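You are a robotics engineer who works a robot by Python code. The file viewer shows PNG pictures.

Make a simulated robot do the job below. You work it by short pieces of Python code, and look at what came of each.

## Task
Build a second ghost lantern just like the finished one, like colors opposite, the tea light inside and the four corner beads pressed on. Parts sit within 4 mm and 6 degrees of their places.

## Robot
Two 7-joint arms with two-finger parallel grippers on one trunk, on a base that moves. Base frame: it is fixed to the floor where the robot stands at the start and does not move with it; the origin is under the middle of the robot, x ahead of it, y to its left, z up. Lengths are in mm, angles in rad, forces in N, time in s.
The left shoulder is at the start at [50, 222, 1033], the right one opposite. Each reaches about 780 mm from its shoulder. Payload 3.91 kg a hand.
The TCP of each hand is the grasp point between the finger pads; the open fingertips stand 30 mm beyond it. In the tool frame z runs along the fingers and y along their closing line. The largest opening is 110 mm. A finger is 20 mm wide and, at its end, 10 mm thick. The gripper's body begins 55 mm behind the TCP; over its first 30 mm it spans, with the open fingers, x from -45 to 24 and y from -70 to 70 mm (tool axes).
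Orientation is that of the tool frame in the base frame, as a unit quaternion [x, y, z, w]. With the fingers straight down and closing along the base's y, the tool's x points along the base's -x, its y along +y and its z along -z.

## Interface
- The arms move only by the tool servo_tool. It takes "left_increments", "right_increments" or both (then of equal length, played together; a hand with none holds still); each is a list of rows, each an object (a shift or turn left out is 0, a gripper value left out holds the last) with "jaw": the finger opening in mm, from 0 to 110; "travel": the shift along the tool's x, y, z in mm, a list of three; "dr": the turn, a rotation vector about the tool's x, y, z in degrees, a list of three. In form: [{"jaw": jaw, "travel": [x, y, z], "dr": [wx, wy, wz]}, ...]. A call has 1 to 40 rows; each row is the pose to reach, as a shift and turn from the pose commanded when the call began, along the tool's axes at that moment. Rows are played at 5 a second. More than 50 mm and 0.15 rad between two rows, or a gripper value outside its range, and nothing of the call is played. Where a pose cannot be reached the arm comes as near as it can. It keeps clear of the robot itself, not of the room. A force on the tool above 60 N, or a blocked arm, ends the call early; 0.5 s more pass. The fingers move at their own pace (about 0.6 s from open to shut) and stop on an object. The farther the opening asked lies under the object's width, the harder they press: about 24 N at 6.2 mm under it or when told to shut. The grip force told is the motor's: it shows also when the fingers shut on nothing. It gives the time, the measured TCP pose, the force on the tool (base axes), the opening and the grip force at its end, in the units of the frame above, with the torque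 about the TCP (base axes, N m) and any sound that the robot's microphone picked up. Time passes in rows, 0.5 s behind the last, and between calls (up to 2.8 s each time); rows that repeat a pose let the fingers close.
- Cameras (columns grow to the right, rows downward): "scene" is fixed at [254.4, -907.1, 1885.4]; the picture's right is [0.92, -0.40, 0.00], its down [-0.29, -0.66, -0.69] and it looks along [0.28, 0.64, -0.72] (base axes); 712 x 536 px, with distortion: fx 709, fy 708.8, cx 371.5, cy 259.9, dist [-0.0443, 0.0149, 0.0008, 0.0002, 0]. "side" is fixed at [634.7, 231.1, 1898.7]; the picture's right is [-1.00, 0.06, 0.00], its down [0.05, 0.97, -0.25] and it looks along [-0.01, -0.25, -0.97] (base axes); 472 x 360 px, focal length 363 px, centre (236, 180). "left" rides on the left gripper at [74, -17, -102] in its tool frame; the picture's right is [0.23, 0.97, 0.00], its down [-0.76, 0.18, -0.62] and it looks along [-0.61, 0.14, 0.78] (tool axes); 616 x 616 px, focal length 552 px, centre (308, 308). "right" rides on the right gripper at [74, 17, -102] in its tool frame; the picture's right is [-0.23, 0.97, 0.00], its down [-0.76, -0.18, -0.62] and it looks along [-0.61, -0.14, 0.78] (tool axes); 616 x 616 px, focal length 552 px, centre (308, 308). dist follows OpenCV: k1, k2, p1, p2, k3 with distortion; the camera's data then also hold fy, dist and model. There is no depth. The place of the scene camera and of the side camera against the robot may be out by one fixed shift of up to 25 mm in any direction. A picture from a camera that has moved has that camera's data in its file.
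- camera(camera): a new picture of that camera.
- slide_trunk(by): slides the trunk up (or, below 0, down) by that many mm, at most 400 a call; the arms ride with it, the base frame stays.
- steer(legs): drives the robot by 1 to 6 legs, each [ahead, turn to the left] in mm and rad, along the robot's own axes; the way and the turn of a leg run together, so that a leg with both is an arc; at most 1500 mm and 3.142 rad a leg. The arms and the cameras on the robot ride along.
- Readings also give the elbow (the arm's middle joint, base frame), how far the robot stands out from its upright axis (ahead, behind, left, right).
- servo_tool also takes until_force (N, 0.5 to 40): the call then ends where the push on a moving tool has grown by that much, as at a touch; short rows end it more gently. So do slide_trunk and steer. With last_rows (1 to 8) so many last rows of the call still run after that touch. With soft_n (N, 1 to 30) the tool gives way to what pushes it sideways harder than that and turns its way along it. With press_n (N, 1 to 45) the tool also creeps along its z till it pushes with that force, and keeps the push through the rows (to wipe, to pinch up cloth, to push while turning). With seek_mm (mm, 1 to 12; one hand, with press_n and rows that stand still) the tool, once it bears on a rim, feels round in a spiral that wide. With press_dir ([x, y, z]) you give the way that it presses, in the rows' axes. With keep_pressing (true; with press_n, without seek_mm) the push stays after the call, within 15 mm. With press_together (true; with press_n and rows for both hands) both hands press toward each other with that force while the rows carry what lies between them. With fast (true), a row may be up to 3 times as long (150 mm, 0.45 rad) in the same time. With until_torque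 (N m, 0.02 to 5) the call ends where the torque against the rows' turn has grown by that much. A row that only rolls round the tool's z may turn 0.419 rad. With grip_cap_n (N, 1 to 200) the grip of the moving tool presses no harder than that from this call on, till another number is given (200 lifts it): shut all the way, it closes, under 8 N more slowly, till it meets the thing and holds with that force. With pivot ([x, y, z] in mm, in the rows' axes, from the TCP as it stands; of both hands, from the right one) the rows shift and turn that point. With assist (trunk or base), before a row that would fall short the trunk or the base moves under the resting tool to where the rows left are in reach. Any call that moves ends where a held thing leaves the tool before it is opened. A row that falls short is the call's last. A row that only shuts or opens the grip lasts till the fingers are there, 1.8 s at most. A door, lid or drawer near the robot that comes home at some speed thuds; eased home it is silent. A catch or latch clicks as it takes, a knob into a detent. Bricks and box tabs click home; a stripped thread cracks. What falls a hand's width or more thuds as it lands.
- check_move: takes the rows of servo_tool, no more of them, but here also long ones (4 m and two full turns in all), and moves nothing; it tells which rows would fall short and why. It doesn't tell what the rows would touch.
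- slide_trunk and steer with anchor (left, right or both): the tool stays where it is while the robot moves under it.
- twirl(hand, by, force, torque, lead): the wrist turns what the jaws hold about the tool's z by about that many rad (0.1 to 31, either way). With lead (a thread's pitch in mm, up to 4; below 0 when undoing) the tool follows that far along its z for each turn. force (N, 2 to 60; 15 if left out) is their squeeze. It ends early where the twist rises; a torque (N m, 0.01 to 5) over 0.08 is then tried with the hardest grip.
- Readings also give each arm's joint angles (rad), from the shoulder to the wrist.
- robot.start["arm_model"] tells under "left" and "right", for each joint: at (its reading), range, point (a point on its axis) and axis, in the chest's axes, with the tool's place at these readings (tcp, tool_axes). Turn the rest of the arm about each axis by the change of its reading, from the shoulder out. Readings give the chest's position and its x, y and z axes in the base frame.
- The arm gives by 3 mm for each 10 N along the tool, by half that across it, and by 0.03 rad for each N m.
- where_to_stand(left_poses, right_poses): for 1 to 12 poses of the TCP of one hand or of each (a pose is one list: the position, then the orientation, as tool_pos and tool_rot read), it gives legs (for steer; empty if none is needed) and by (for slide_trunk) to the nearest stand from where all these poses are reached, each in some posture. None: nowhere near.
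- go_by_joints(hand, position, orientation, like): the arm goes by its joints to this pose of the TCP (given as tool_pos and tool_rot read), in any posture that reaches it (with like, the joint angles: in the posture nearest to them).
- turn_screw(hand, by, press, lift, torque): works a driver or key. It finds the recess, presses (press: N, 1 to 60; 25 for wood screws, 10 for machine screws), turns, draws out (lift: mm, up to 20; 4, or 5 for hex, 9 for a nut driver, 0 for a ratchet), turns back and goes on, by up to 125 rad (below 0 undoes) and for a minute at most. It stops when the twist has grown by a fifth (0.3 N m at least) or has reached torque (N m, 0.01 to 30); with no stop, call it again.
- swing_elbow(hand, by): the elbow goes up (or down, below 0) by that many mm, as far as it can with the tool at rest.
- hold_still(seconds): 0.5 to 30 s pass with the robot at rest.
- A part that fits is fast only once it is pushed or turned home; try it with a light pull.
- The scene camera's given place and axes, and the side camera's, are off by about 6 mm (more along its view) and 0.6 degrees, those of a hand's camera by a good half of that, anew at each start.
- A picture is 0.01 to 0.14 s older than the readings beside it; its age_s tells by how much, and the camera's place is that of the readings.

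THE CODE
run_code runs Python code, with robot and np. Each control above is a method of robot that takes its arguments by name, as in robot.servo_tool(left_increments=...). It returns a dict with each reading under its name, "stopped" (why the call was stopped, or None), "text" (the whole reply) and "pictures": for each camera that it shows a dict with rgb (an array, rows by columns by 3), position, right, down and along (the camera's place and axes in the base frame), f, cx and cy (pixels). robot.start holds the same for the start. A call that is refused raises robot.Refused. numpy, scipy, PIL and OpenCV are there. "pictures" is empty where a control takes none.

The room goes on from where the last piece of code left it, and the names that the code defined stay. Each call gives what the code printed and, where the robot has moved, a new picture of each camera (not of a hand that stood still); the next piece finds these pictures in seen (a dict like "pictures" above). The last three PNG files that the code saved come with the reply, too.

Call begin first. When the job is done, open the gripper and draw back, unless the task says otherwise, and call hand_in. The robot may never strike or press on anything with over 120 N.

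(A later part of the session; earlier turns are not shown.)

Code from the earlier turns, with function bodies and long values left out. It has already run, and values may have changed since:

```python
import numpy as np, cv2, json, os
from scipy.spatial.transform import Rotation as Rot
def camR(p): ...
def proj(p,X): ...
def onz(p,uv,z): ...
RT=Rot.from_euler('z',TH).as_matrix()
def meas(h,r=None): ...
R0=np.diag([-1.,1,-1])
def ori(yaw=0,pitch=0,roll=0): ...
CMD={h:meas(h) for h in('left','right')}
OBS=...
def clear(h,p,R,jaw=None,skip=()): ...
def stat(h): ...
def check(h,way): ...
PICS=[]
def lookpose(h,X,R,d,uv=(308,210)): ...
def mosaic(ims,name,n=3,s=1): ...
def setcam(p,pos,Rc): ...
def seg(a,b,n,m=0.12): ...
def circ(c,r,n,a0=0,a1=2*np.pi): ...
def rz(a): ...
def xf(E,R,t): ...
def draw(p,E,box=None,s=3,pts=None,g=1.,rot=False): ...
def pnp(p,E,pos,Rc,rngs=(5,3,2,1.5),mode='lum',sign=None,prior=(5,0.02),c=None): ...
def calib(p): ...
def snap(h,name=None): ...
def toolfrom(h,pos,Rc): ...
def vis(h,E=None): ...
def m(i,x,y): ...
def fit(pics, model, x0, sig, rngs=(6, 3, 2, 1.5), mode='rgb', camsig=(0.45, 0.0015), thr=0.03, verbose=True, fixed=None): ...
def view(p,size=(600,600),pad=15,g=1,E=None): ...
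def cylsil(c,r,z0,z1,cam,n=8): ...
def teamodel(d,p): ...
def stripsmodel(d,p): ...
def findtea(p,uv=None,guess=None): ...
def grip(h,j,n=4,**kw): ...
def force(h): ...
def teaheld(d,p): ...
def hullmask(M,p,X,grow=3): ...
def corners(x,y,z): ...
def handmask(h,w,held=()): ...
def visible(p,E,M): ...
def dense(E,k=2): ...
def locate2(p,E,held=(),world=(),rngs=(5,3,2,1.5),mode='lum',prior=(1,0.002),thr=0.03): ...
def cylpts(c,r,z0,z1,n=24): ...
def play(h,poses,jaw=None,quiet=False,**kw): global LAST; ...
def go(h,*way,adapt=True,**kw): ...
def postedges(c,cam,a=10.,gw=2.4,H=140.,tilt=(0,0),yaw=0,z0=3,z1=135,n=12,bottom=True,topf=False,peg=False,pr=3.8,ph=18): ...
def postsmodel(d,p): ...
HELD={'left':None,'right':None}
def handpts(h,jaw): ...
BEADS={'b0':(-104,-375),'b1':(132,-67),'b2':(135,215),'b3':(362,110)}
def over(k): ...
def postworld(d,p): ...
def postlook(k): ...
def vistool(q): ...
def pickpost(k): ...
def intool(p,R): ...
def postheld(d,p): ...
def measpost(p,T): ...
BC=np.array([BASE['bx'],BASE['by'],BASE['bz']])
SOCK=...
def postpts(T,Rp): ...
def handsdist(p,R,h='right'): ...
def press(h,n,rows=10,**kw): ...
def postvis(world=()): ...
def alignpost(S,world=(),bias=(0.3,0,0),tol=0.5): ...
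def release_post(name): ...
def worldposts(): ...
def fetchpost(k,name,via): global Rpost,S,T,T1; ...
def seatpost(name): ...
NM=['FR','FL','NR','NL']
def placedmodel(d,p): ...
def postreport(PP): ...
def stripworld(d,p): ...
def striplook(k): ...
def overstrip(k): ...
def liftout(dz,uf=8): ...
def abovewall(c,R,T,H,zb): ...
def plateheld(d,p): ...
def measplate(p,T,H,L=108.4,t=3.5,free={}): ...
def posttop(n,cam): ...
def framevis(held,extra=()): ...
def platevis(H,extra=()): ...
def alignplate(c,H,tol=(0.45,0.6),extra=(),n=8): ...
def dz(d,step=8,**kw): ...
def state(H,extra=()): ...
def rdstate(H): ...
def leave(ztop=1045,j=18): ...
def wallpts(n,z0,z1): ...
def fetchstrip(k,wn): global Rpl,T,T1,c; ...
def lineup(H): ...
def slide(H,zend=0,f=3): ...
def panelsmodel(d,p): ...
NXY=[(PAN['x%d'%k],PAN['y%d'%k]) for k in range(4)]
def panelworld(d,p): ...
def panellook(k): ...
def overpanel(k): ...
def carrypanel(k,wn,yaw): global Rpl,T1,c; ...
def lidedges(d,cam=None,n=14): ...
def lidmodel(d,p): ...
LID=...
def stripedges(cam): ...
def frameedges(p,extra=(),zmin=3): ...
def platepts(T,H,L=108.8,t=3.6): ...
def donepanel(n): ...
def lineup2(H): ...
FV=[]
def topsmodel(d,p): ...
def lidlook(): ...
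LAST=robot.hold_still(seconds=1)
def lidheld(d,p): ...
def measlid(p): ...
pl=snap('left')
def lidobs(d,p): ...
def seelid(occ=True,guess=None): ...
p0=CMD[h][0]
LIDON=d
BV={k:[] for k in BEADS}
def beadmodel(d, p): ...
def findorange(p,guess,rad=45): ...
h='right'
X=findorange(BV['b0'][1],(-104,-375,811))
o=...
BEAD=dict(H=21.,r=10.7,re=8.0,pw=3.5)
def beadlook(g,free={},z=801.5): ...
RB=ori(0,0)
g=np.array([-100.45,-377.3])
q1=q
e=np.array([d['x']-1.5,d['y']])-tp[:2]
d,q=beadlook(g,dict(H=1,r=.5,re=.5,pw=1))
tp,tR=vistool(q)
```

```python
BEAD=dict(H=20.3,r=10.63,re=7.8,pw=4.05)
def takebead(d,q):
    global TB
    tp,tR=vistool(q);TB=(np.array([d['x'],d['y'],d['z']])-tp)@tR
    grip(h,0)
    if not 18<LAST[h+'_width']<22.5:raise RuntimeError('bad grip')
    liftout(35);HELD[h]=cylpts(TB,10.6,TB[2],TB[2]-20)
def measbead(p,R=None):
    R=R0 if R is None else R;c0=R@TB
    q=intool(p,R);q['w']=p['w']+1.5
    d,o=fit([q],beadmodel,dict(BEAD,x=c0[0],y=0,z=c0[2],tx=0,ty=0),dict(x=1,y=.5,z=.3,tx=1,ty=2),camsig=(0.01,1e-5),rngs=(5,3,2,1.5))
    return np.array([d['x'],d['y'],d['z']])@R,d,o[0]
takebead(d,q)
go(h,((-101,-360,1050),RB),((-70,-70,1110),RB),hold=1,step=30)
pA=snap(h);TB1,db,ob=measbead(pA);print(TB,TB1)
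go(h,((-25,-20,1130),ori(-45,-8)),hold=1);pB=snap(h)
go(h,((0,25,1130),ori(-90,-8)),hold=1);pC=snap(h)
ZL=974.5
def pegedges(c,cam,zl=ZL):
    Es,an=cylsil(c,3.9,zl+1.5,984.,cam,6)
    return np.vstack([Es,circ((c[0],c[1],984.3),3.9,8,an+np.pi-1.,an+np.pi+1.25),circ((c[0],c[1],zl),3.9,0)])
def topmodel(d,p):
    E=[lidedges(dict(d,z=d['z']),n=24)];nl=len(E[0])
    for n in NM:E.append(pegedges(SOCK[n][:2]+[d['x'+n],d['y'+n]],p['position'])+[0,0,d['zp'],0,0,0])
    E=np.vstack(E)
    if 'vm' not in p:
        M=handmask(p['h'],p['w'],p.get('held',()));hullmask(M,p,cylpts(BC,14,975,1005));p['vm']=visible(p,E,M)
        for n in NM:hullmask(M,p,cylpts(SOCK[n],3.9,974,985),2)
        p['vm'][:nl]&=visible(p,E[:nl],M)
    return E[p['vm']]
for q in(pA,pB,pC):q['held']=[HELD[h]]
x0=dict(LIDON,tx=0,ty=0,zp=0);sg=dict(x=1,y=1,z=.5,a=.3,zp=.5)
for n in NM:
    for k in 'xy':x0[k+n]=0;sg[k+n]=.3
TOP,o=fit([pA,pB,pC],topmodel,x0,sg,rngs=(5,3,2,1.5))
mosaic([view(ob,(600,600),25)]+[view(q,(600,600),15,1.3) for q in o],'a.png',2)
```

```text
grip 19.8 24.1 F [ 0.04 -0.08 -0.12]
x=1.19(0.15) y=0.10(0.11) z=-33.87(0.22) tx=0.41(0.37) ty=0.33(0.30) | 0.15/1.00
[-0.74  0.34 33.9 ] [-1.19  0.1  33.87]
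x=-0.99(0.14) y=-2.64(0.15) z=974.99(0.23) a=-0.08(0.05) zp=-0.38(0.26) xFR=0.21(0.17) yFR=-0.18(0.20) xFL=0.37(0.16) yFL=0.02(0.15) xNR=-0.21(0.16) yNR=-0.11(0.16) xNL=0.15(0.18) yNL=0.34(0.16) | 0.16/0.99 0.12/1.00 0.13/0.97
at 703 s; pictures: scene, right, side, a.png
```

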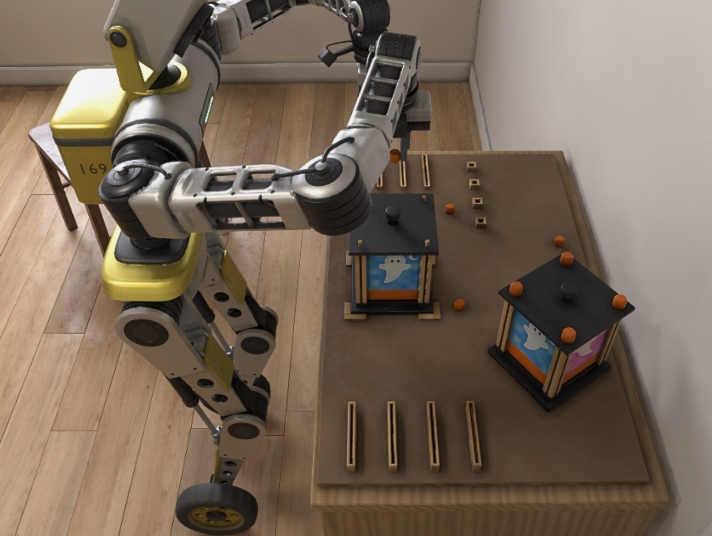

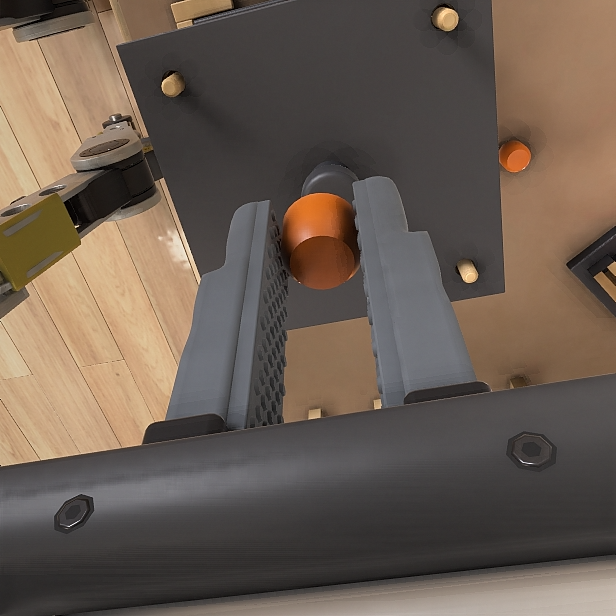

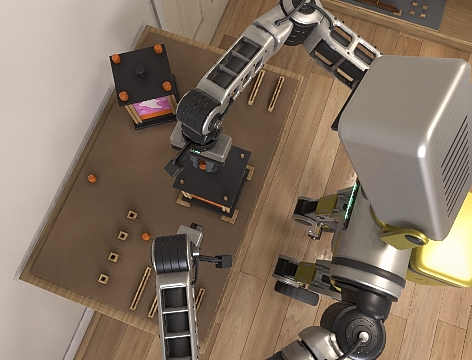

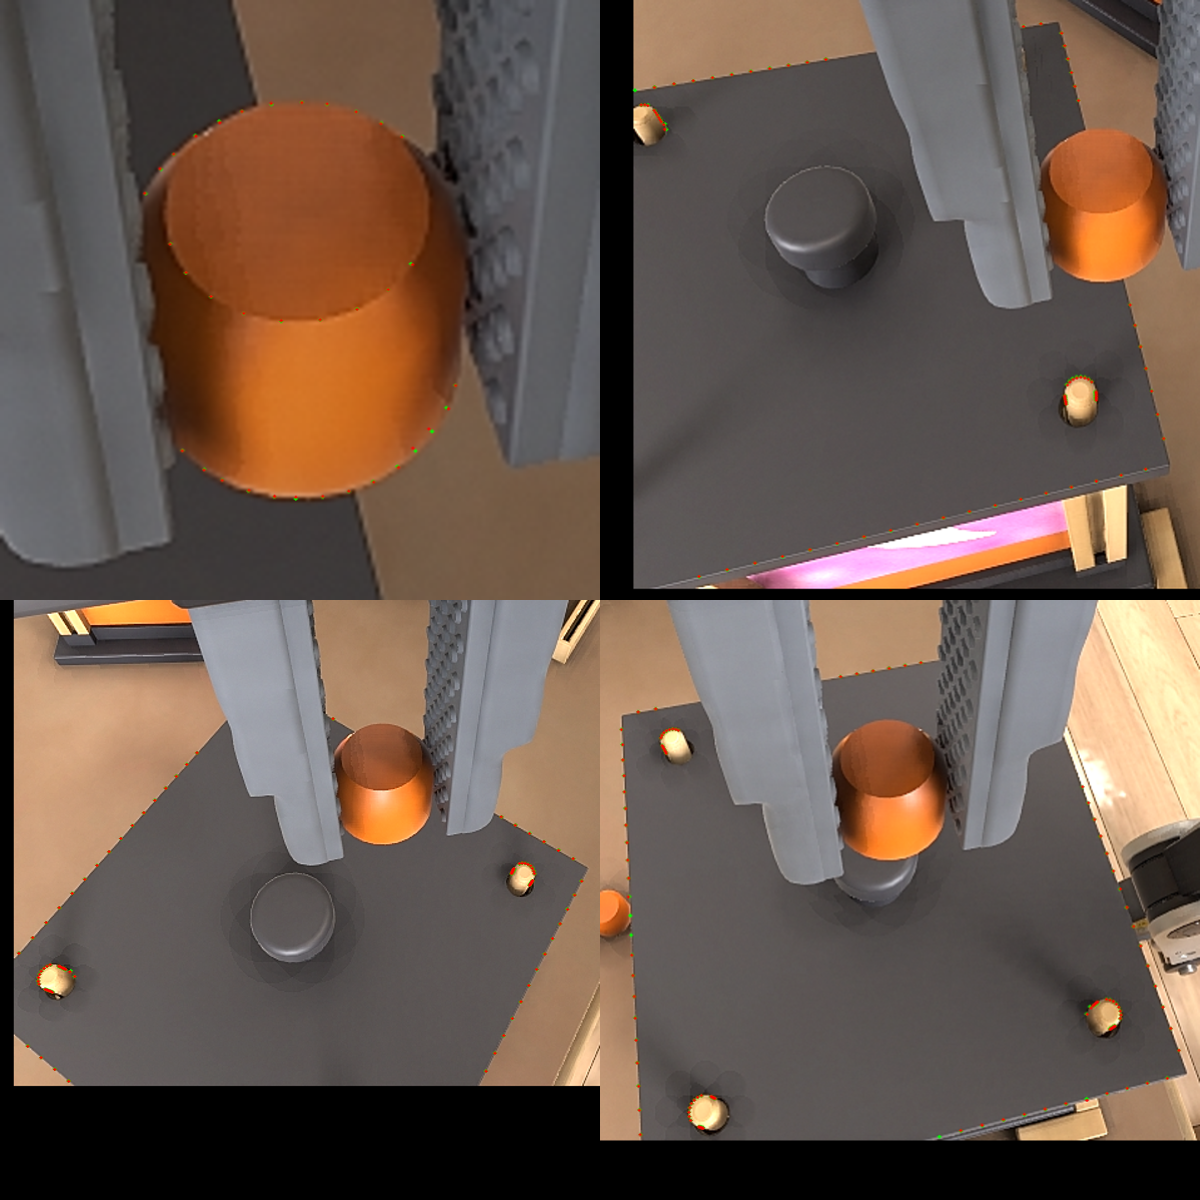

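```python
PEG={n:np.r_[SOCK[n][:2]+[TOP['x'+n],TOP['y'+n]],TOP['z']] for n in NM}
BEADED=[]
def topedges(p,target):
    M=handmask(p['h'],p['w']+1,p.get('held',()));hullmask(M,p,cylpts(BC,14,975,1005))
    for n in BEADED:hullmask(M,p,cylpts(PEG[n],10.7,975,996))
    out=[]
    for n in NM:
        if n in BEADED:continue
        E=pegedges(PEG[n][:2],p['position'],TOP['z'])+[0,0,TOP['zp'],0,0,0];E=E[visible(p,E,M)];out+=[E]*(3 if n==target else 1)
    for n in NM:hullmask(M,p,cylpts(PEG[n],3.9,974,985),2)
    E=lidedges(TOP,n=50);out.append(E[visible(p,E,M)])
    return np.vstack(out)
def beadvis(n):
    p=snap(h);p['held']=[HELD[h]];E=topedges(p,n)
    c_,e,res,xx=pnp(p['raw'],E,p['position'],camR(p),rngs=(8,4,2,1.5),prior=(.7,0.0012),c=p['best'][0],mode='rgb')
    q=setcam(p,*c_);q['E']=E;q['pts']=e[0][e[2]];q['vis']=toolfrom(h,*c_);q['res']=res;tp,tR=q['vis']
    return tp+tR@TB1,q
def alignbead(n,R,tol=0.5):
    pt=PEG[n]-R@TB1
    go(h,(pt+[0,0,55],R),(pt+[0,0,22],R),hold=1,margin=2,step=25)
    b,q=beadvis(n);e=PEG[n]+[0,0,13]-b;print(e,q['res'],len(q['E']));q0=q
    play(h,[(CMD[h][0]+e*[.8,.8,.5],CMD[h][1])]+[(CMD[h][0]+e*[.8,.8,1],CMD[h][1])]*2)
    for it in range(8):
        b,q=beadvis(n);e=PEG[n]-b;print('  e',e,'res %.2f n %d'%(q['res'],len(q['E'])),q['best'][0]-q['vis'][0])
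        if np.abs(e[:2]).max()<tol:break
        play(h,[(CMD[h][0]+np.r_[0.8*e[:2]*(np.abs(e[:2])>.3),0],CMD[h][1])]*2)
    mosaic([draw(x,x['E'],(130,40,490,340),2.4,x['pts'],1.3) for x in(q0,q)],'a.png',2)
    return q
q=alignbead('NR',RB)
```

```text
[ 1.8   2.61 -8.91] 0.02168878003168015 61
  e [ -0.27  -1.38 -13.48] res 0.02 n 50 [ 0.74 -0.19  0.21]
  e [ -0.72  -0.23 -13.15] res 0.02 n 50 [ 0.02  0.1  -0.02]
  e [  0.68  -0.39 -13.02] res 0.02 n 49 [0.6  0.35 0.07]
  e [ -3.26  -1.38 -14.08] res 0.03 n 50 [-2.   -0.2  -0.03]
  e [  2.91   0.61 -13.47] res 0.03 n 51 [ 0.71 -0.85  0.24]
  e [  1.06   0.84 -13.  ] res 0.02 n 50 [0.5  0.25 0.08]
  e [ -0.49   0.81 -13.09] res 0.03 n 52 [0.63 0.36 0.11]
  e [ -0.64  -0.2  -12.78] res 0.02 n 51 [0.52 0.13 0.13]
at 711 s; pictures: scene, right, side, a.png
```

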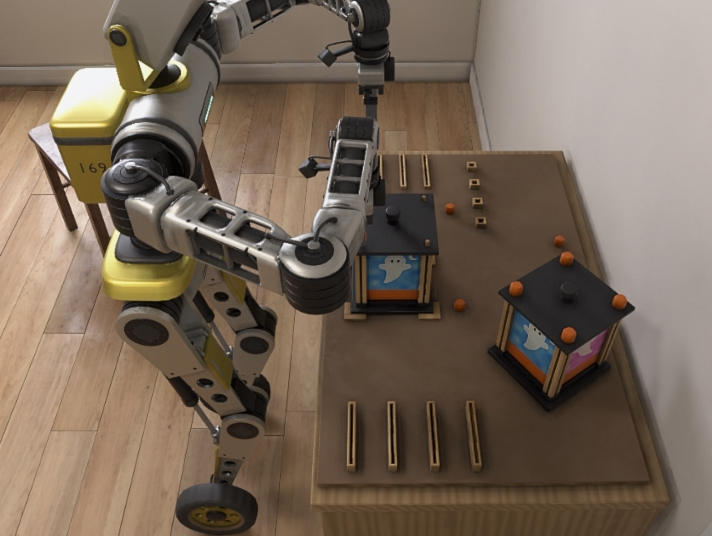

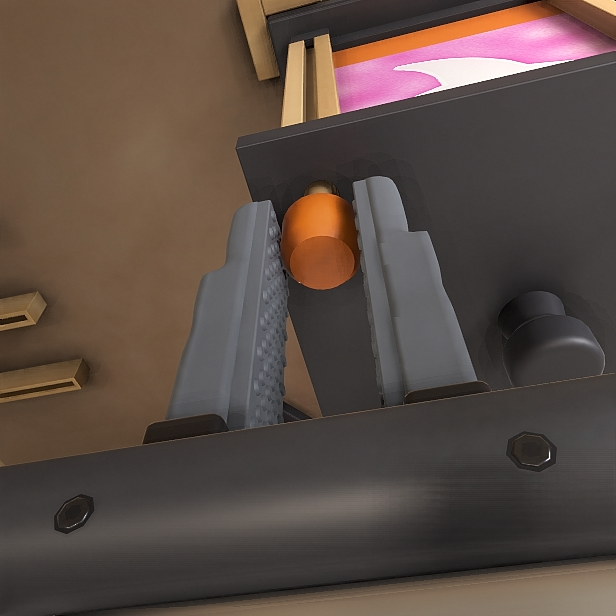

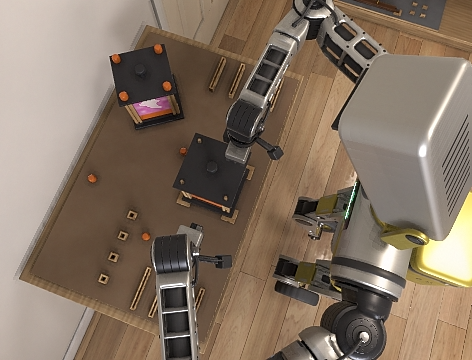

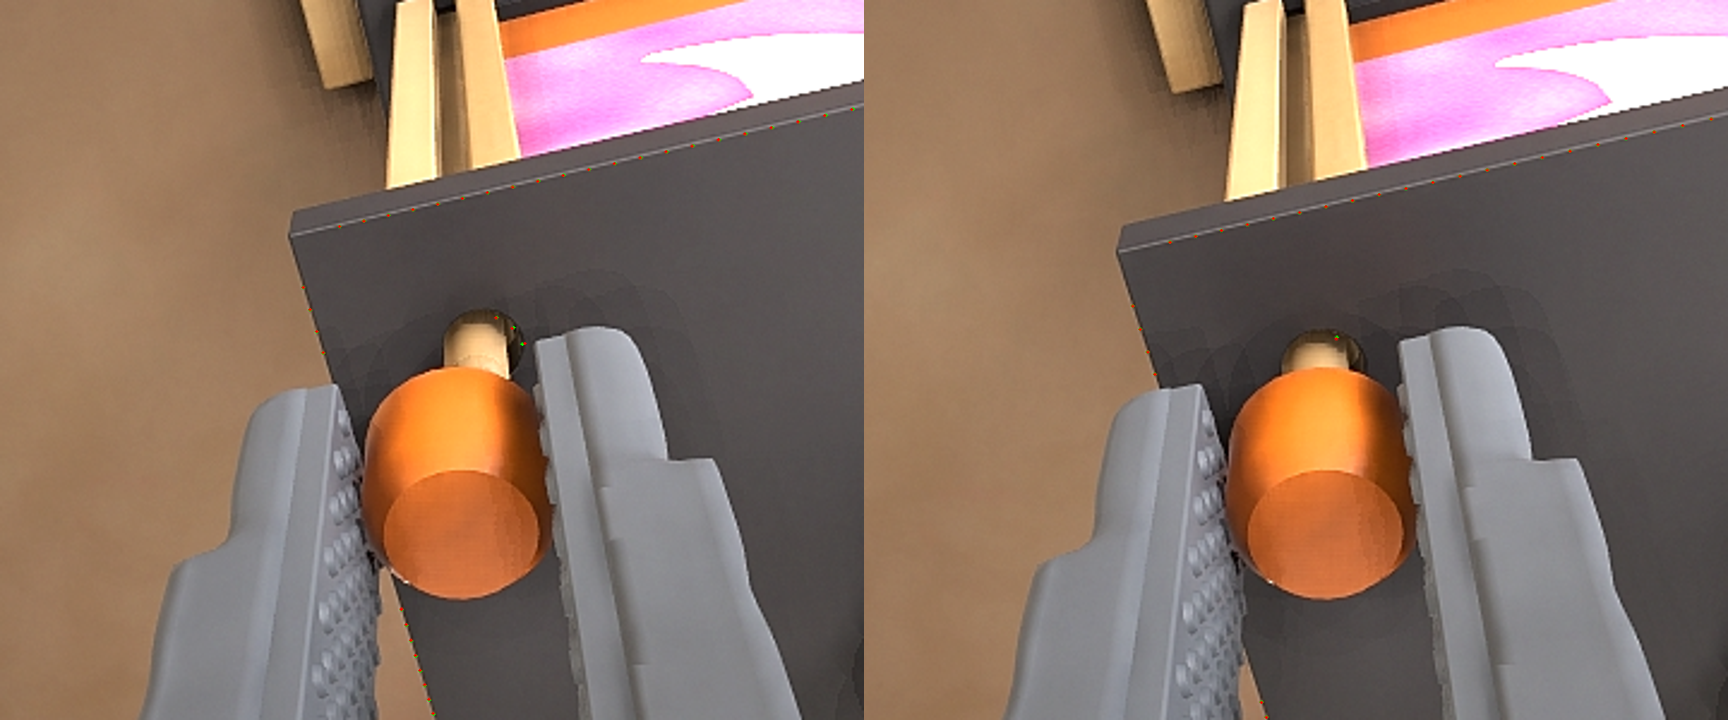

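```python
def lidlow(d,cam,t,n=50):
    s=d['s'];Es=[np.zeros((0,6))];cl=cam-BC
    for k in range(4):
        if (cl@rz(90*k)[:,0])>s+12:Es.append(xf(seg((s,-s,-t),(s,s,-t),n,0.03),rz(90*k),0))
    return xf(np.vstack(Es),rz(d['a']),np.array([d['x'],d['y'],d['z']]))
def lm(d,p):
    E=np.vstack([lidedges(TOP,n=50)[[i for i in range(248) if i%62<50]],lidlow(TOP,p['position'],d['t'])])
    if 'vv' not in p:p['vv']=visible(p,E,handmask(p['h'],p['w'],[HELD[h]]))
    return E[p['vv']]
dd,o=fit([dict(q),dict(pA)],lm,dict(t=7),dict(t=1),rngs=(3,2,1.5));LT=dd['t']
_te=topedges
def topedges(p,target):
    M=handmask(p['h'],p['w']+1,p.get('held',()));E=lidlow(TOP,p['position'],LT);out=[_te(p,target),E[visible(p,E,M)]]
    hullmask(M,p,corners((-80,80),(-80,80),(0,-LT))+[TOP['x'],TOP['y'],TOP['z']],3);cl=p['position']-BC
    for n in NM:
        Ep=postedges(SOCK[n],p['position'],9.97,2.27,140,n=16,z1=137);v=Ep[:,:3]-BC
        Ep=Ep[((v[:,0]*np.sign(cl[0])>62)&(abs(cl[0])>90))|((v[:,1]*np.sign(cl[1])>62)&(abs(cl[1])>90))];out.append(Ep[visible(p,Ep,M)])
    return np.vstack(out)
b,q=beadvis('NR');print(b-PEG['NR'],q['res'],len(q['E']),q['best'][0]-q['vis'][0])
w=lookpose('left',PEG['NR']+[0,0,10],ori(-70,40,-25),330,(250,150));print(w[0],check('left',[w]),handsdist(*w,h='left'),clear('left',*w))
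go('left',w,hold=1)
def observe(n,ho):
    p=snap(ho);tp,tR=meas(h);occ=corners((-12,12),(-27,27),(30,-55))@tR.T+tp
    M=np.zeros((616,616),np.uint8);hullmask(M,p,occ);E=topedges(p,n);E=E[visible(p,E,M)]
    c_,e,res,xx=pnp(p['raw'],E,p['position'],camR(p),rngs=(5,3,2,1.5),prior=(.7,0.0012),c=p['best'][0],mode='rgb')
    return setcam(p,*c_)
pl=observe('NR','left')
pl['E']=np.vstack([pegedges(PEG['NR'][:2],pl['position']),circ(b+[0,0,4],10.4,24),circ(b,7.8,24)]);pl['pts']=None
mosaic([view(pl,(700,700),15,1.3),draw(q,q['E'],(150,0,500,350),2,q['pts'],1.3)],'a.png',2)
```

```text
t=8.85(0.10) | 0.06/1.00 0.15/1.00
[-0.2   0.14 12.31] 0.14669656578478749 134 [0.92 0.12 0.87]
[-125.36   99.53 1100.63] left hand would fall short: row 1 (row 1: joint 4 at its end (1 is at the shoulder); short by 16.0 mm and 0.105 rad; the last pose is in reach with the trunk moved by -50.0 mm; with assist the robot looks for a place from which the rows are in reach) 70.49799937374458 (92.8, 'newlid')
Traceback (most recent call last):
  File "code77", line 22, in <module>
    go('left',w,hold=1)
    ~~^^^^^^^^^^^^^^^^^
  File "code29", line 16, in go
    r=_go(h,*way,**kw)
  File "code7", line 78, in go
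    if 'every row is in reach' not in t:raise RuntimeError(t)
                                        ^^^^^^^^^^^^^^^^^^^^^
RuntimeError: left hand would fall short: row 9, 10, 11 (row 9: joint 4 at its end (1 is at the shoulder); short by 8.0 mm and 0.052 rad; the last pose is in reach with the trunk moved by -50.0 mm; with assist the robot looks for a place from which the rows are in reach)
at 711 s; pictures: scene, side
```

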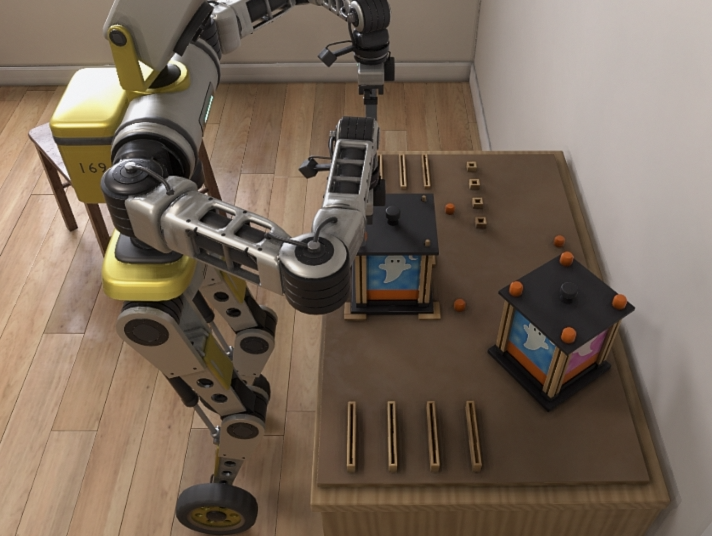

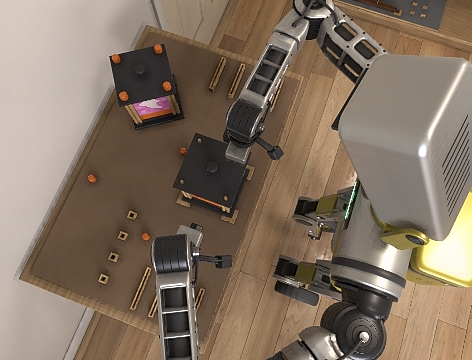

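```python
for yaw,pit,roll,d_ in((-85,40,-30,330),(-85,35,-40,330),(-80,32,-30,330),(-75,30,-25,320)):
    w=lookpose('left',PEG['NR']+[0,0,10],ori(yaw,pit,roll),d_,(250,150));t=check('left',[w]);print(w[0],clear('left',*w),handsdist(*w,h='left'),t[:100])
    if 'every row' in t and handsdist(*w,h='left')>40 and clear('left',*w)[0]>20:break
else: raise RuntimeError('none')
go('left',w,hold=1)
def observe(n,ho):
    p=snap(ho);tp,tR=meas(h);occ=corners((-12,12),(-27,27),(30,-55))@tR.T+tp
    M=np.zeros((616,616),np.uint8);hullmask(M,p,occ);E=topedges(p,n);E=E[visible(p,E,M)]
    c_,e,res,xx=pnp(p['raw'],E,p['position'],camR(p),rngs=(5,3,2,1.5),prior=(.7,0.0012),c=p['best'][0],mode='rgb')
    return setcam(p,*c_)
pl=observe('NR','left')
pl['E']=np.vstack([pegedges(PEG['NR'][:2],pl['position']),circ(b+[0,0,4],10.4,24),circ(b,7.8,24)]);pl['pts']=None
mosaic([view(pl,(700,700),15,1.3),draw(q,q['E'],(150,0,500,350),2,q['pts'],1.3)],'a.png',2)
```

```text
[ -86.12  109.71 1101.04] (91.3, 'newlid') 64.87020437760499 every row is in reach
at 714 s; pictures: scene, left, side, a.png
```

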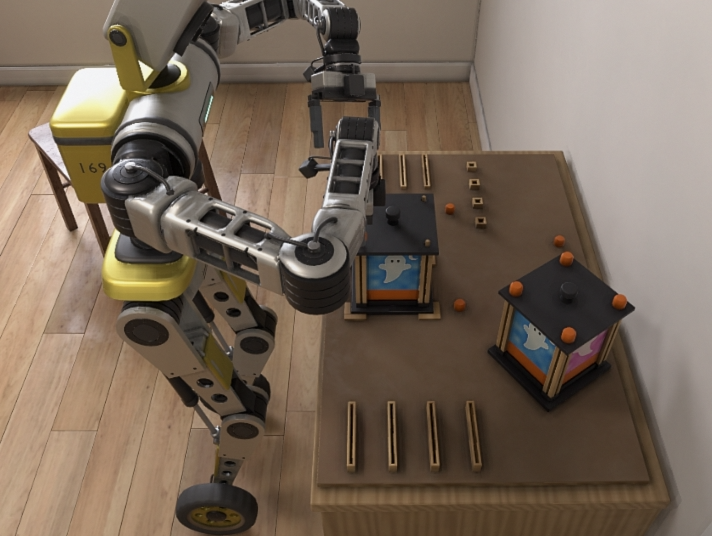

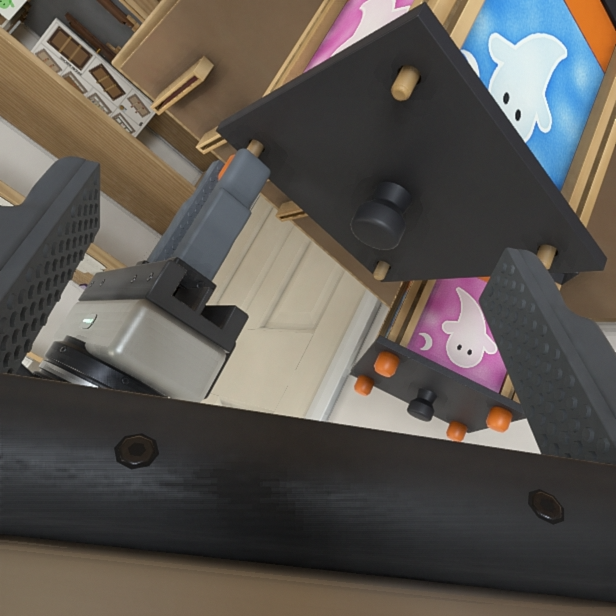

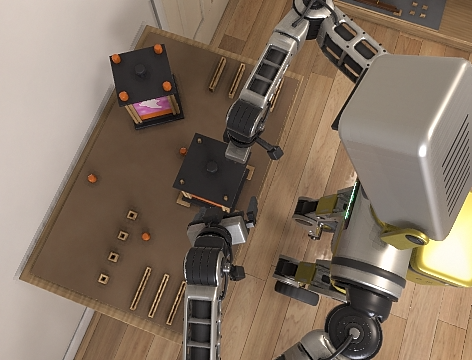

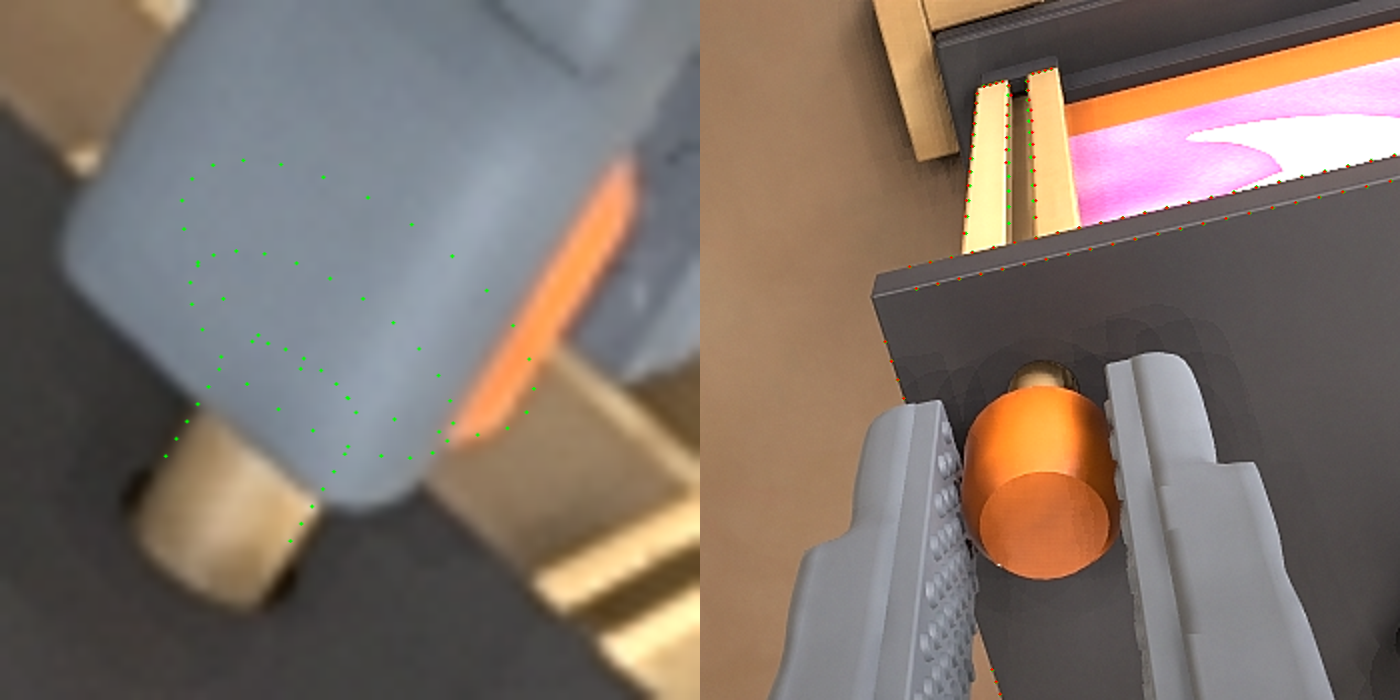

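```python
def beadstate(n):
    b,q=beadvis(n);t2,db,ob=measbead(q);tp,tR=q['vis']
    print('t',LAST['time'],'bottom',tp+tR@t2-PEG[n],'rd',(meas(h)[0]+meas(h)[1]@t2-PEG[n])[2].round(2),'F',force(h),np.array(LAST[h+'_contact_force'])@RT);return tp+tR@t2-PEG[n],q
press(h,4,10);b,q=beadstate('NR')
press(h,4,6);b,q=beadstate('NR')
```

```text
!! None | ['heard: snap']
x=1.16(0.14) y=-0.05(0.11) z=-33.82(0.23) tx=0.05(0.38) ty=0.45(0.31) | 0.16/0.94
t 716.1 bottom [1.31 0.3  2.34] rd 1.09 F [-0.13 -0.24  0.33] [-0.51 -1.09  6.3 ]
x=1.14(0.14) y=-0.06(0.11) z=-33.80(0.23) tx=-0.00(0.38) ty=0.53(0.32) | 0.17/0.94
t 717.5 bottom [1.34 0.32 2.38] rd 1.11 F [-0.79 -0.71  4.23] [ 0.08 -0.95  3.1 ]
at 718 s; pictures: scene, right, side
```

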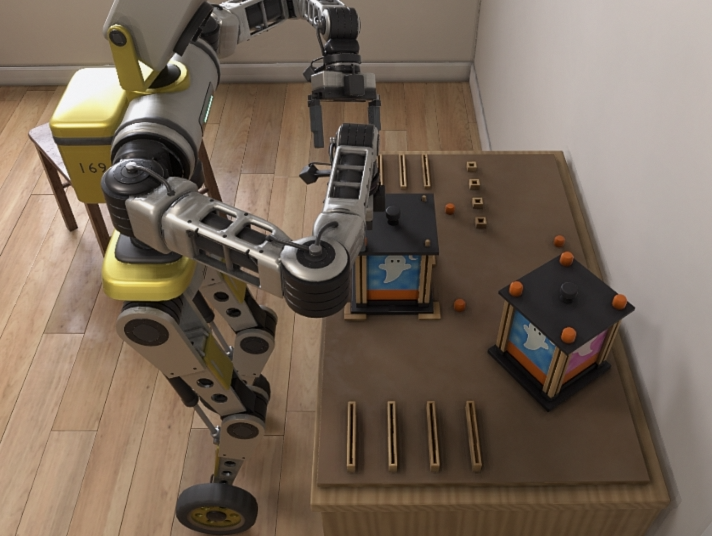

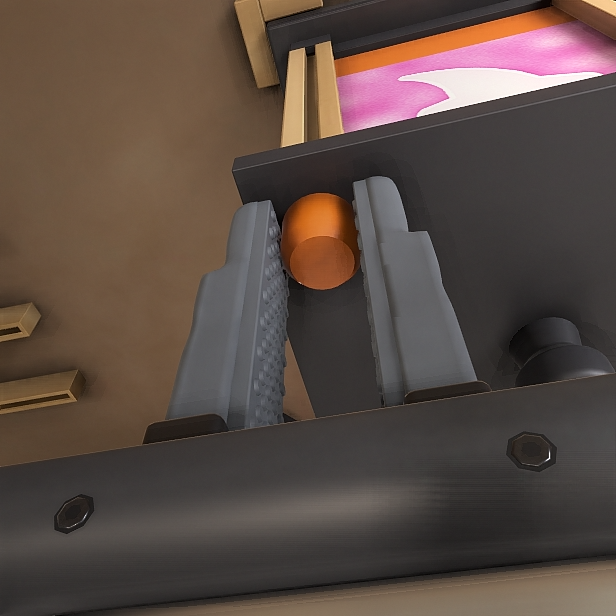

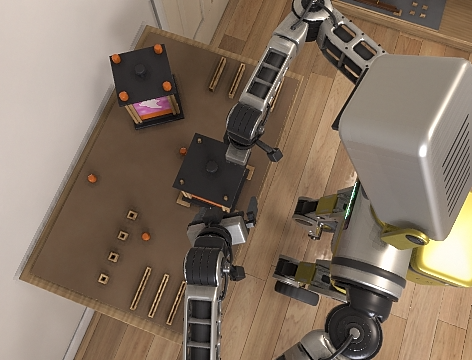

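```python
press(h,15,8);b,q=beadstate('NR')
press(h,1.5,10);b,q=beadstate('NR')
```

```text
x=1.15(0.16) y=-0.11(0.13) z=-33.61(0.24) tx=-0.21(0.44) ty=1.35(0.34) | 0.19/0.94
t 719.3 bottom [1.81 0.48 1.87] rd 1.31 F [-0.85 -0.54 13.26] [-1.36 -0.37 13.2 ]
x=1.16(0.15) y=-0.14(0.13) z=-33.57(0.23) tx=-0.29(0.42) ty=1.21(0.31) | 0.20/0.97
t 721.5 bottom [-0.66  0.21 -0.23] rd 1.45 F [ 0.01 -0.05  2.99] [0.27 0.88 0.6 ]
at 722 s; pictures: scene, side
```

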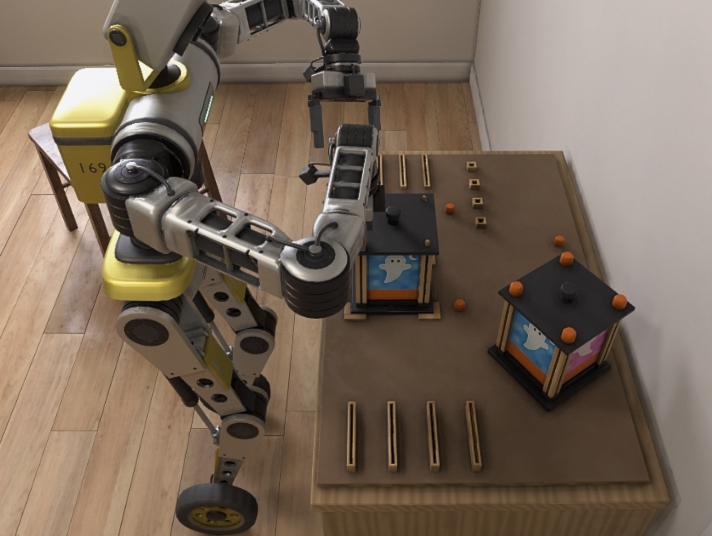

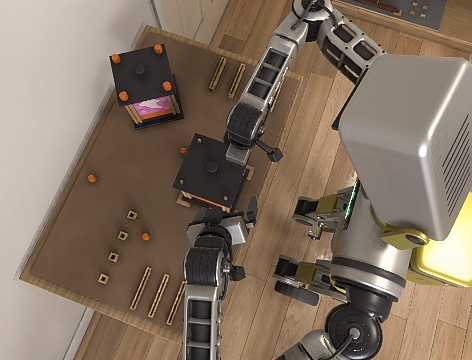

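```python
def letbead(n):
    grip(h,36,3);HELD[h]=None
    p0,Rc=CMD[h];go(h,(p0+[0,0,50],Rc),margin=None,step=15)
    BEADED.append(n);OBS['bead'+n]=(tuple(PEG[n][:2]),(10.7,10.7),996,0)
letbead('NR')
pl=observe('NR','left');pr=snap('right')
d,o=fit([pl],beadmodel,dict(BEAD,x=PEG['NR'][0],y=PEG['NR'][1],z=975.5),dict(x=.3,y=.3,z=2),camsig=(0.01,1e-5),rngs=(4,2,1.5))
mosaic([view(o[0],(700,700),25,1.4)],'a.png',1)
```

```text
grip 35.8 0.0 F [-0.    0.23 -0.07]
x=-60.89(0.12) y=-63.36(0.28) z=974.36(0.18) | 0.25/0.92
at 724 s; pictures: scene, right, side, a.png
```

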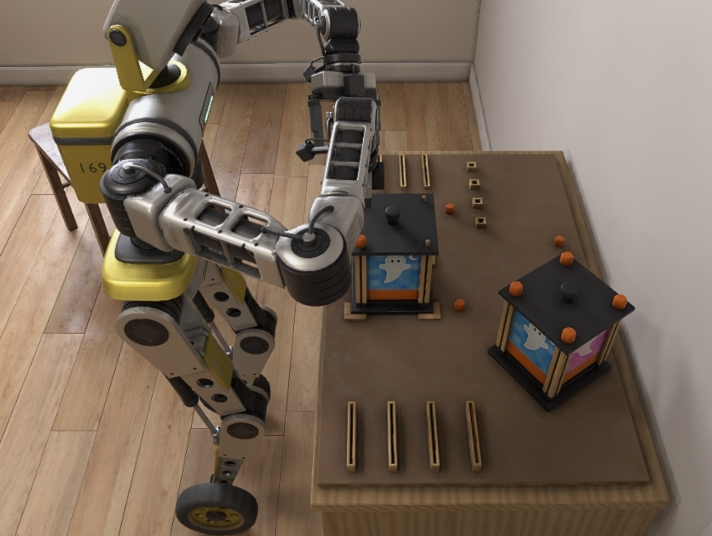

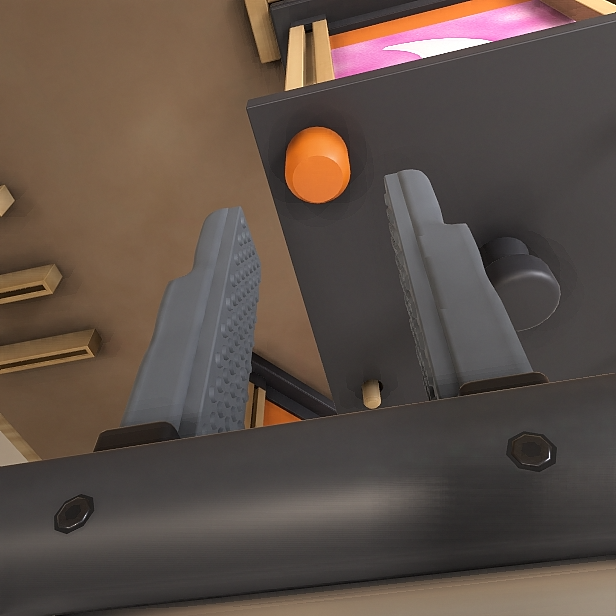

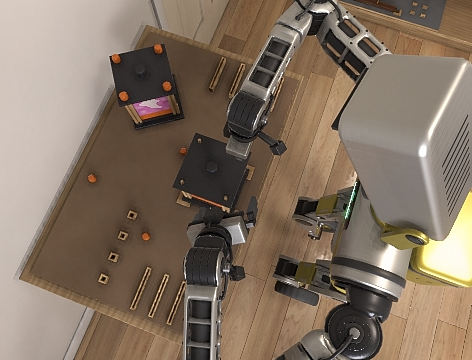

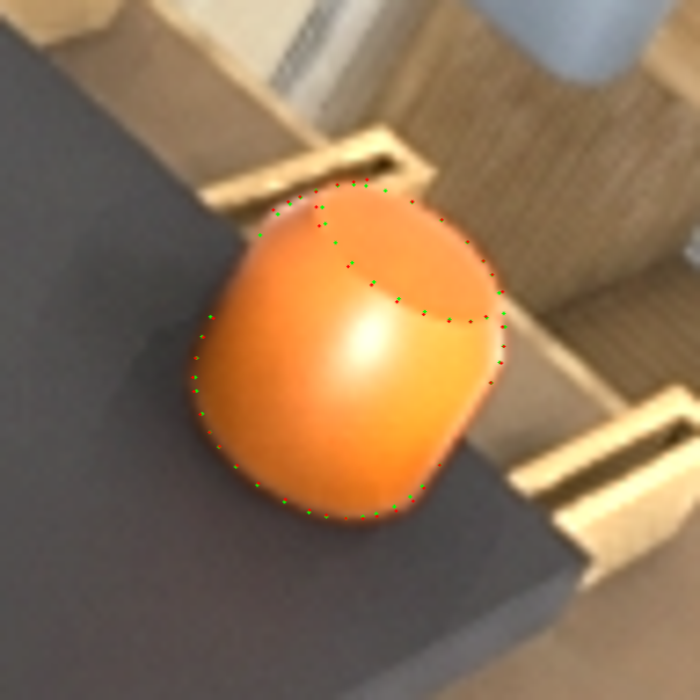

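```python
go('left',((-40,240,1080),ori(0,0)))
p3=calib(PICS[3])
cs=[onz(p3,uv,975) for uv in((287,305),(552,305),(201,379))];print(cs)
def finmodel(d,p):
    E=lidedges(d,n=14);E=E[[i for i in range(len(E)) if i%26<14]]
    if 'vv' not in p:p['vv']=visible(p,E,handmask(p['h'],p['w']))
    return E[p['vv']]
go(h,((60,-140,1150),ori(-15,8)),jaw=110,hold=1);pf=snap(h)
a_,b_,c_=cs;ctr=(b_+c_)/2;ang=np.degrees(np.arctan2(*(b_-a_)[1::-1]));print(ctr,ang)
FIN,o=fit([p3,pf],finmodel,dict(LID,x=ctr[0],y=ctr[1],z=975,a=ang),dict(x=4,y=4,a=3,z=.5),rngs=(8,4,2))
OBS['fin']=((FIN['x'],FIN['y']),(80,80),997,FIN['a']);OBS['finknob']=((FIN['x'],FIN['y']),(14,14),1006,0)
X=findorange(FV[2],(132,-67,811));d,o2=fit([dict(FV[2]),dict(pC)],beadmodel,dict(BEAD,x=X[0],y=X[1],z=801.5),dict(x=2,y=2));g1=np.array([d['x'],d['y']])
OBS.pop('b1')
res=[]
for yaw in range(-270,61,15):
    for pit in(-10,-5,0,5,10):
        R=ori(yaw,pit);pt=np.r_[g1,801.5]-R@[0,0,33.5]+[0,0,abs(pit)*.15]
        res.append((min(clear(h,pt+[0,0,z],R,36,skip=('table',))[0] for z in(0,40,80,120,160)),yaw,pit))
print(sorted(res,reverse=True)[:12]);print([r for r in res if r[2]==0])
mosaic([view(q,(600,500),30) for q in o],'a.png',2)
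```

```text
[array([ 177.5 , -177.81,  975.  ]), array([307.5 , -83.08, 975.  ]), array([ 269.05, -306.79,  975.  ])]
[ 288.28 -194.93  975.  ] 36.08024330682273
x=285.25(0.51) y=-193.98(0.46) a=35.11(0.14) z=975.24(0.35) | 0.13/0.95 0.15/0.88
x=130.94(0.51) y=-66.11(0.52) | 0.24/1.00 0.21/0.94
[(15.4, -180, 10), (14.6, -180, 5), (7.0, -195, 5), (6.7, -180, 0), (6.0, -45, -10), (5.6, -165, 10), (3.7, -60, -10), (1.0, -195, 0), (-0.6, -210, 5), (-1.7, -195, 10), (-2.3, -165, 5), (-3.2, -60, -5)]
[(-18.3, -270, 0), (-27.6, -255, 0), (-24.6, -240, 0), (-14.3, -225, 0), (-4.8, -210, 0), (1.0, -195, 0), (6.7, -180, 0), (-9.9, -165, 0), (-22.3, -150, 0), (-29.6, -135, 0), (-24.5, -120, 0), (-18.6, -105, 0), (-18.3, -90, 0), (-22.1, -75, 0), (-8.8, -60, 0), (-12.9, -45, 0), (-28.8, -30, 0), (-37.9, -15, 0), (-37.9, 0, 0), (-26.3, 15, 0), (-9.8, 30, 0), (-14.8, 45, 0), (-20.9, 60, 0)]
at 728 s; pictures: scene, right, left, side, a.png
```

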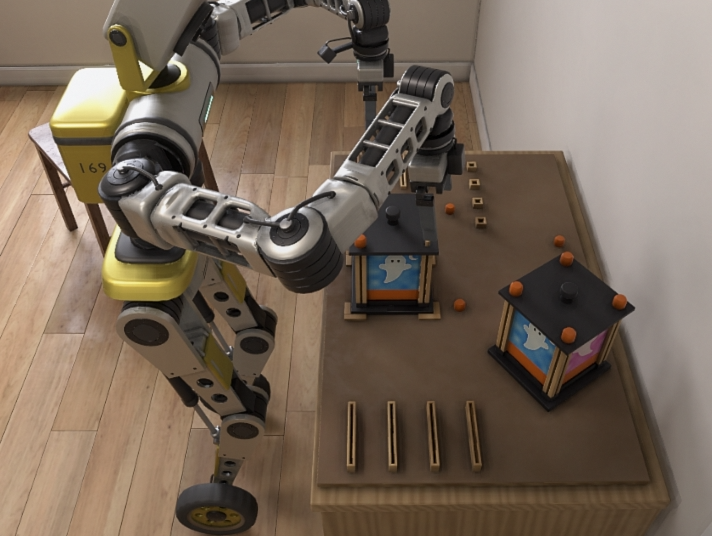

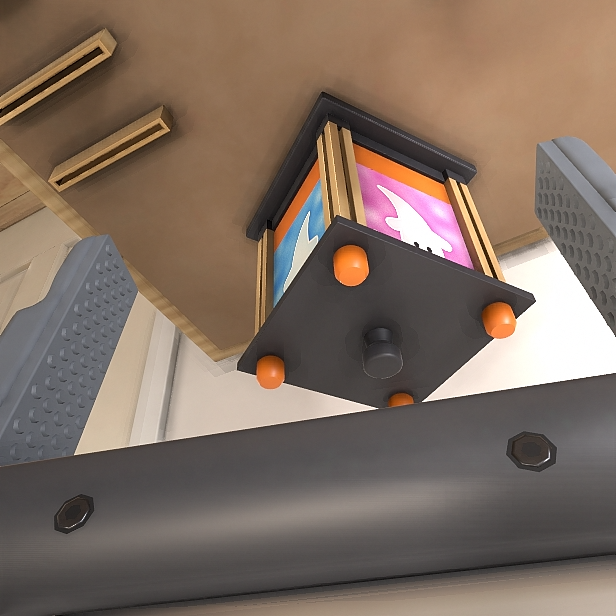

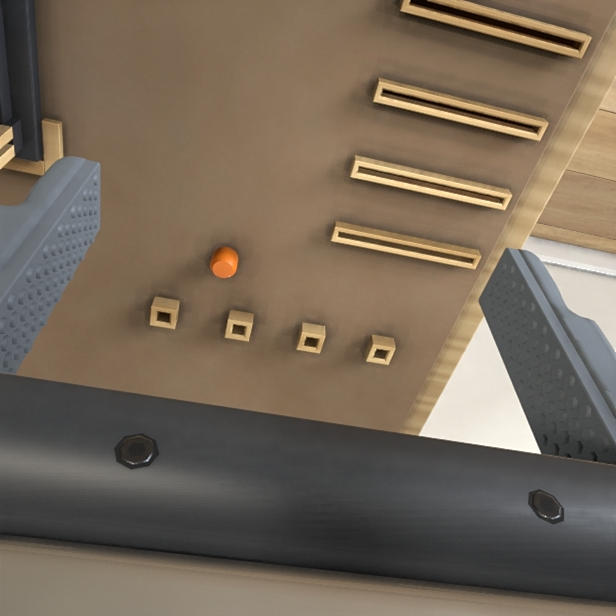

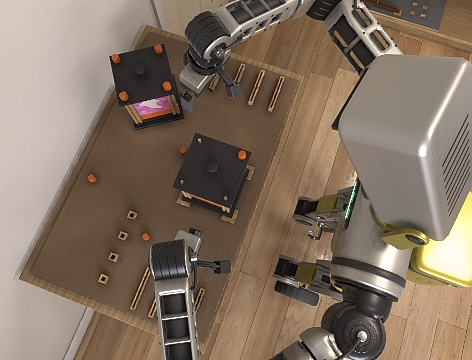

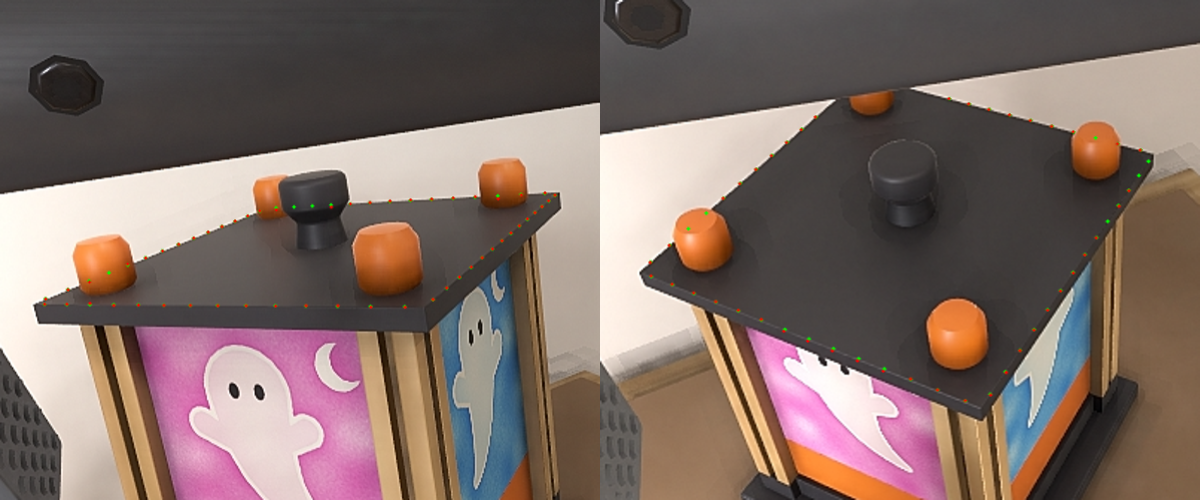

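```python
RB1=ori(-180,6)
def beadpose(g,R,dx=0,lift=0.8):return np.r_[g,801.5+lift]-R@[dx,0,33.0]
pt=beadpose(g1,RB1,-1.5)
way=[((145,-40,1080),ori(-100,3)),(pt+[12,25,215],RB1)]
low=[(pt+[10,22,110],RB1),(pt+[3,6,42],RB1)]
print([clear(h,*w_,36) for w_ in way+low+[(pt,RB1)]],check(h,way+low+[(pt,RB1)]))
go(h,*way,jaw=36);stat(h)
r=go(h,*low,step=8,until_force=4,hold=1);stat(h)
d,q=beadlook(g1);tp,tR=vistool(q);print(beadpose(np.array([d['x'],d['y']]),RB1,-1.5)-tp)
```

```text
[(83.8, 'newlid'), (72.2, 'newlid'), (40.3, 'newlid'), (20.6, 'newlid'), (2.6, 'table')] every row is in reach
right t 734.0 pos [ 149.69  -42.6  1049.8 ] err [ 1.27 -1.04 -0.11] rerr deg [0.12 0.09 0.2 ] F [-0.19  0.68 -0.2 ] w 35.5 g 0.0 q [ 1.6   0.07 -1.5   0.72 -1.53  1.72  0.65] elb [ -71. -202. 1226.]
right t 741.6 pos [140.09 -62.22 875.6 ] err [ 0.84 -1.48 -0.95] rerr deg [0.13 0.1  0.29] F [ 0.34  0.47 -1.2 ] w 35.5 g 0.1 q [ 1.31  0.08 -1.6   0.66 -1.63  1.43  0.58] elb [ -85. -202. 1134.]
x=132.64(0.50) y=-67.08(0.46) z=801.66(0.34) | 0.21/0.94
[ -2.49  -4.92 -40.71]
at 742 s; pictures: scene, right, side
```

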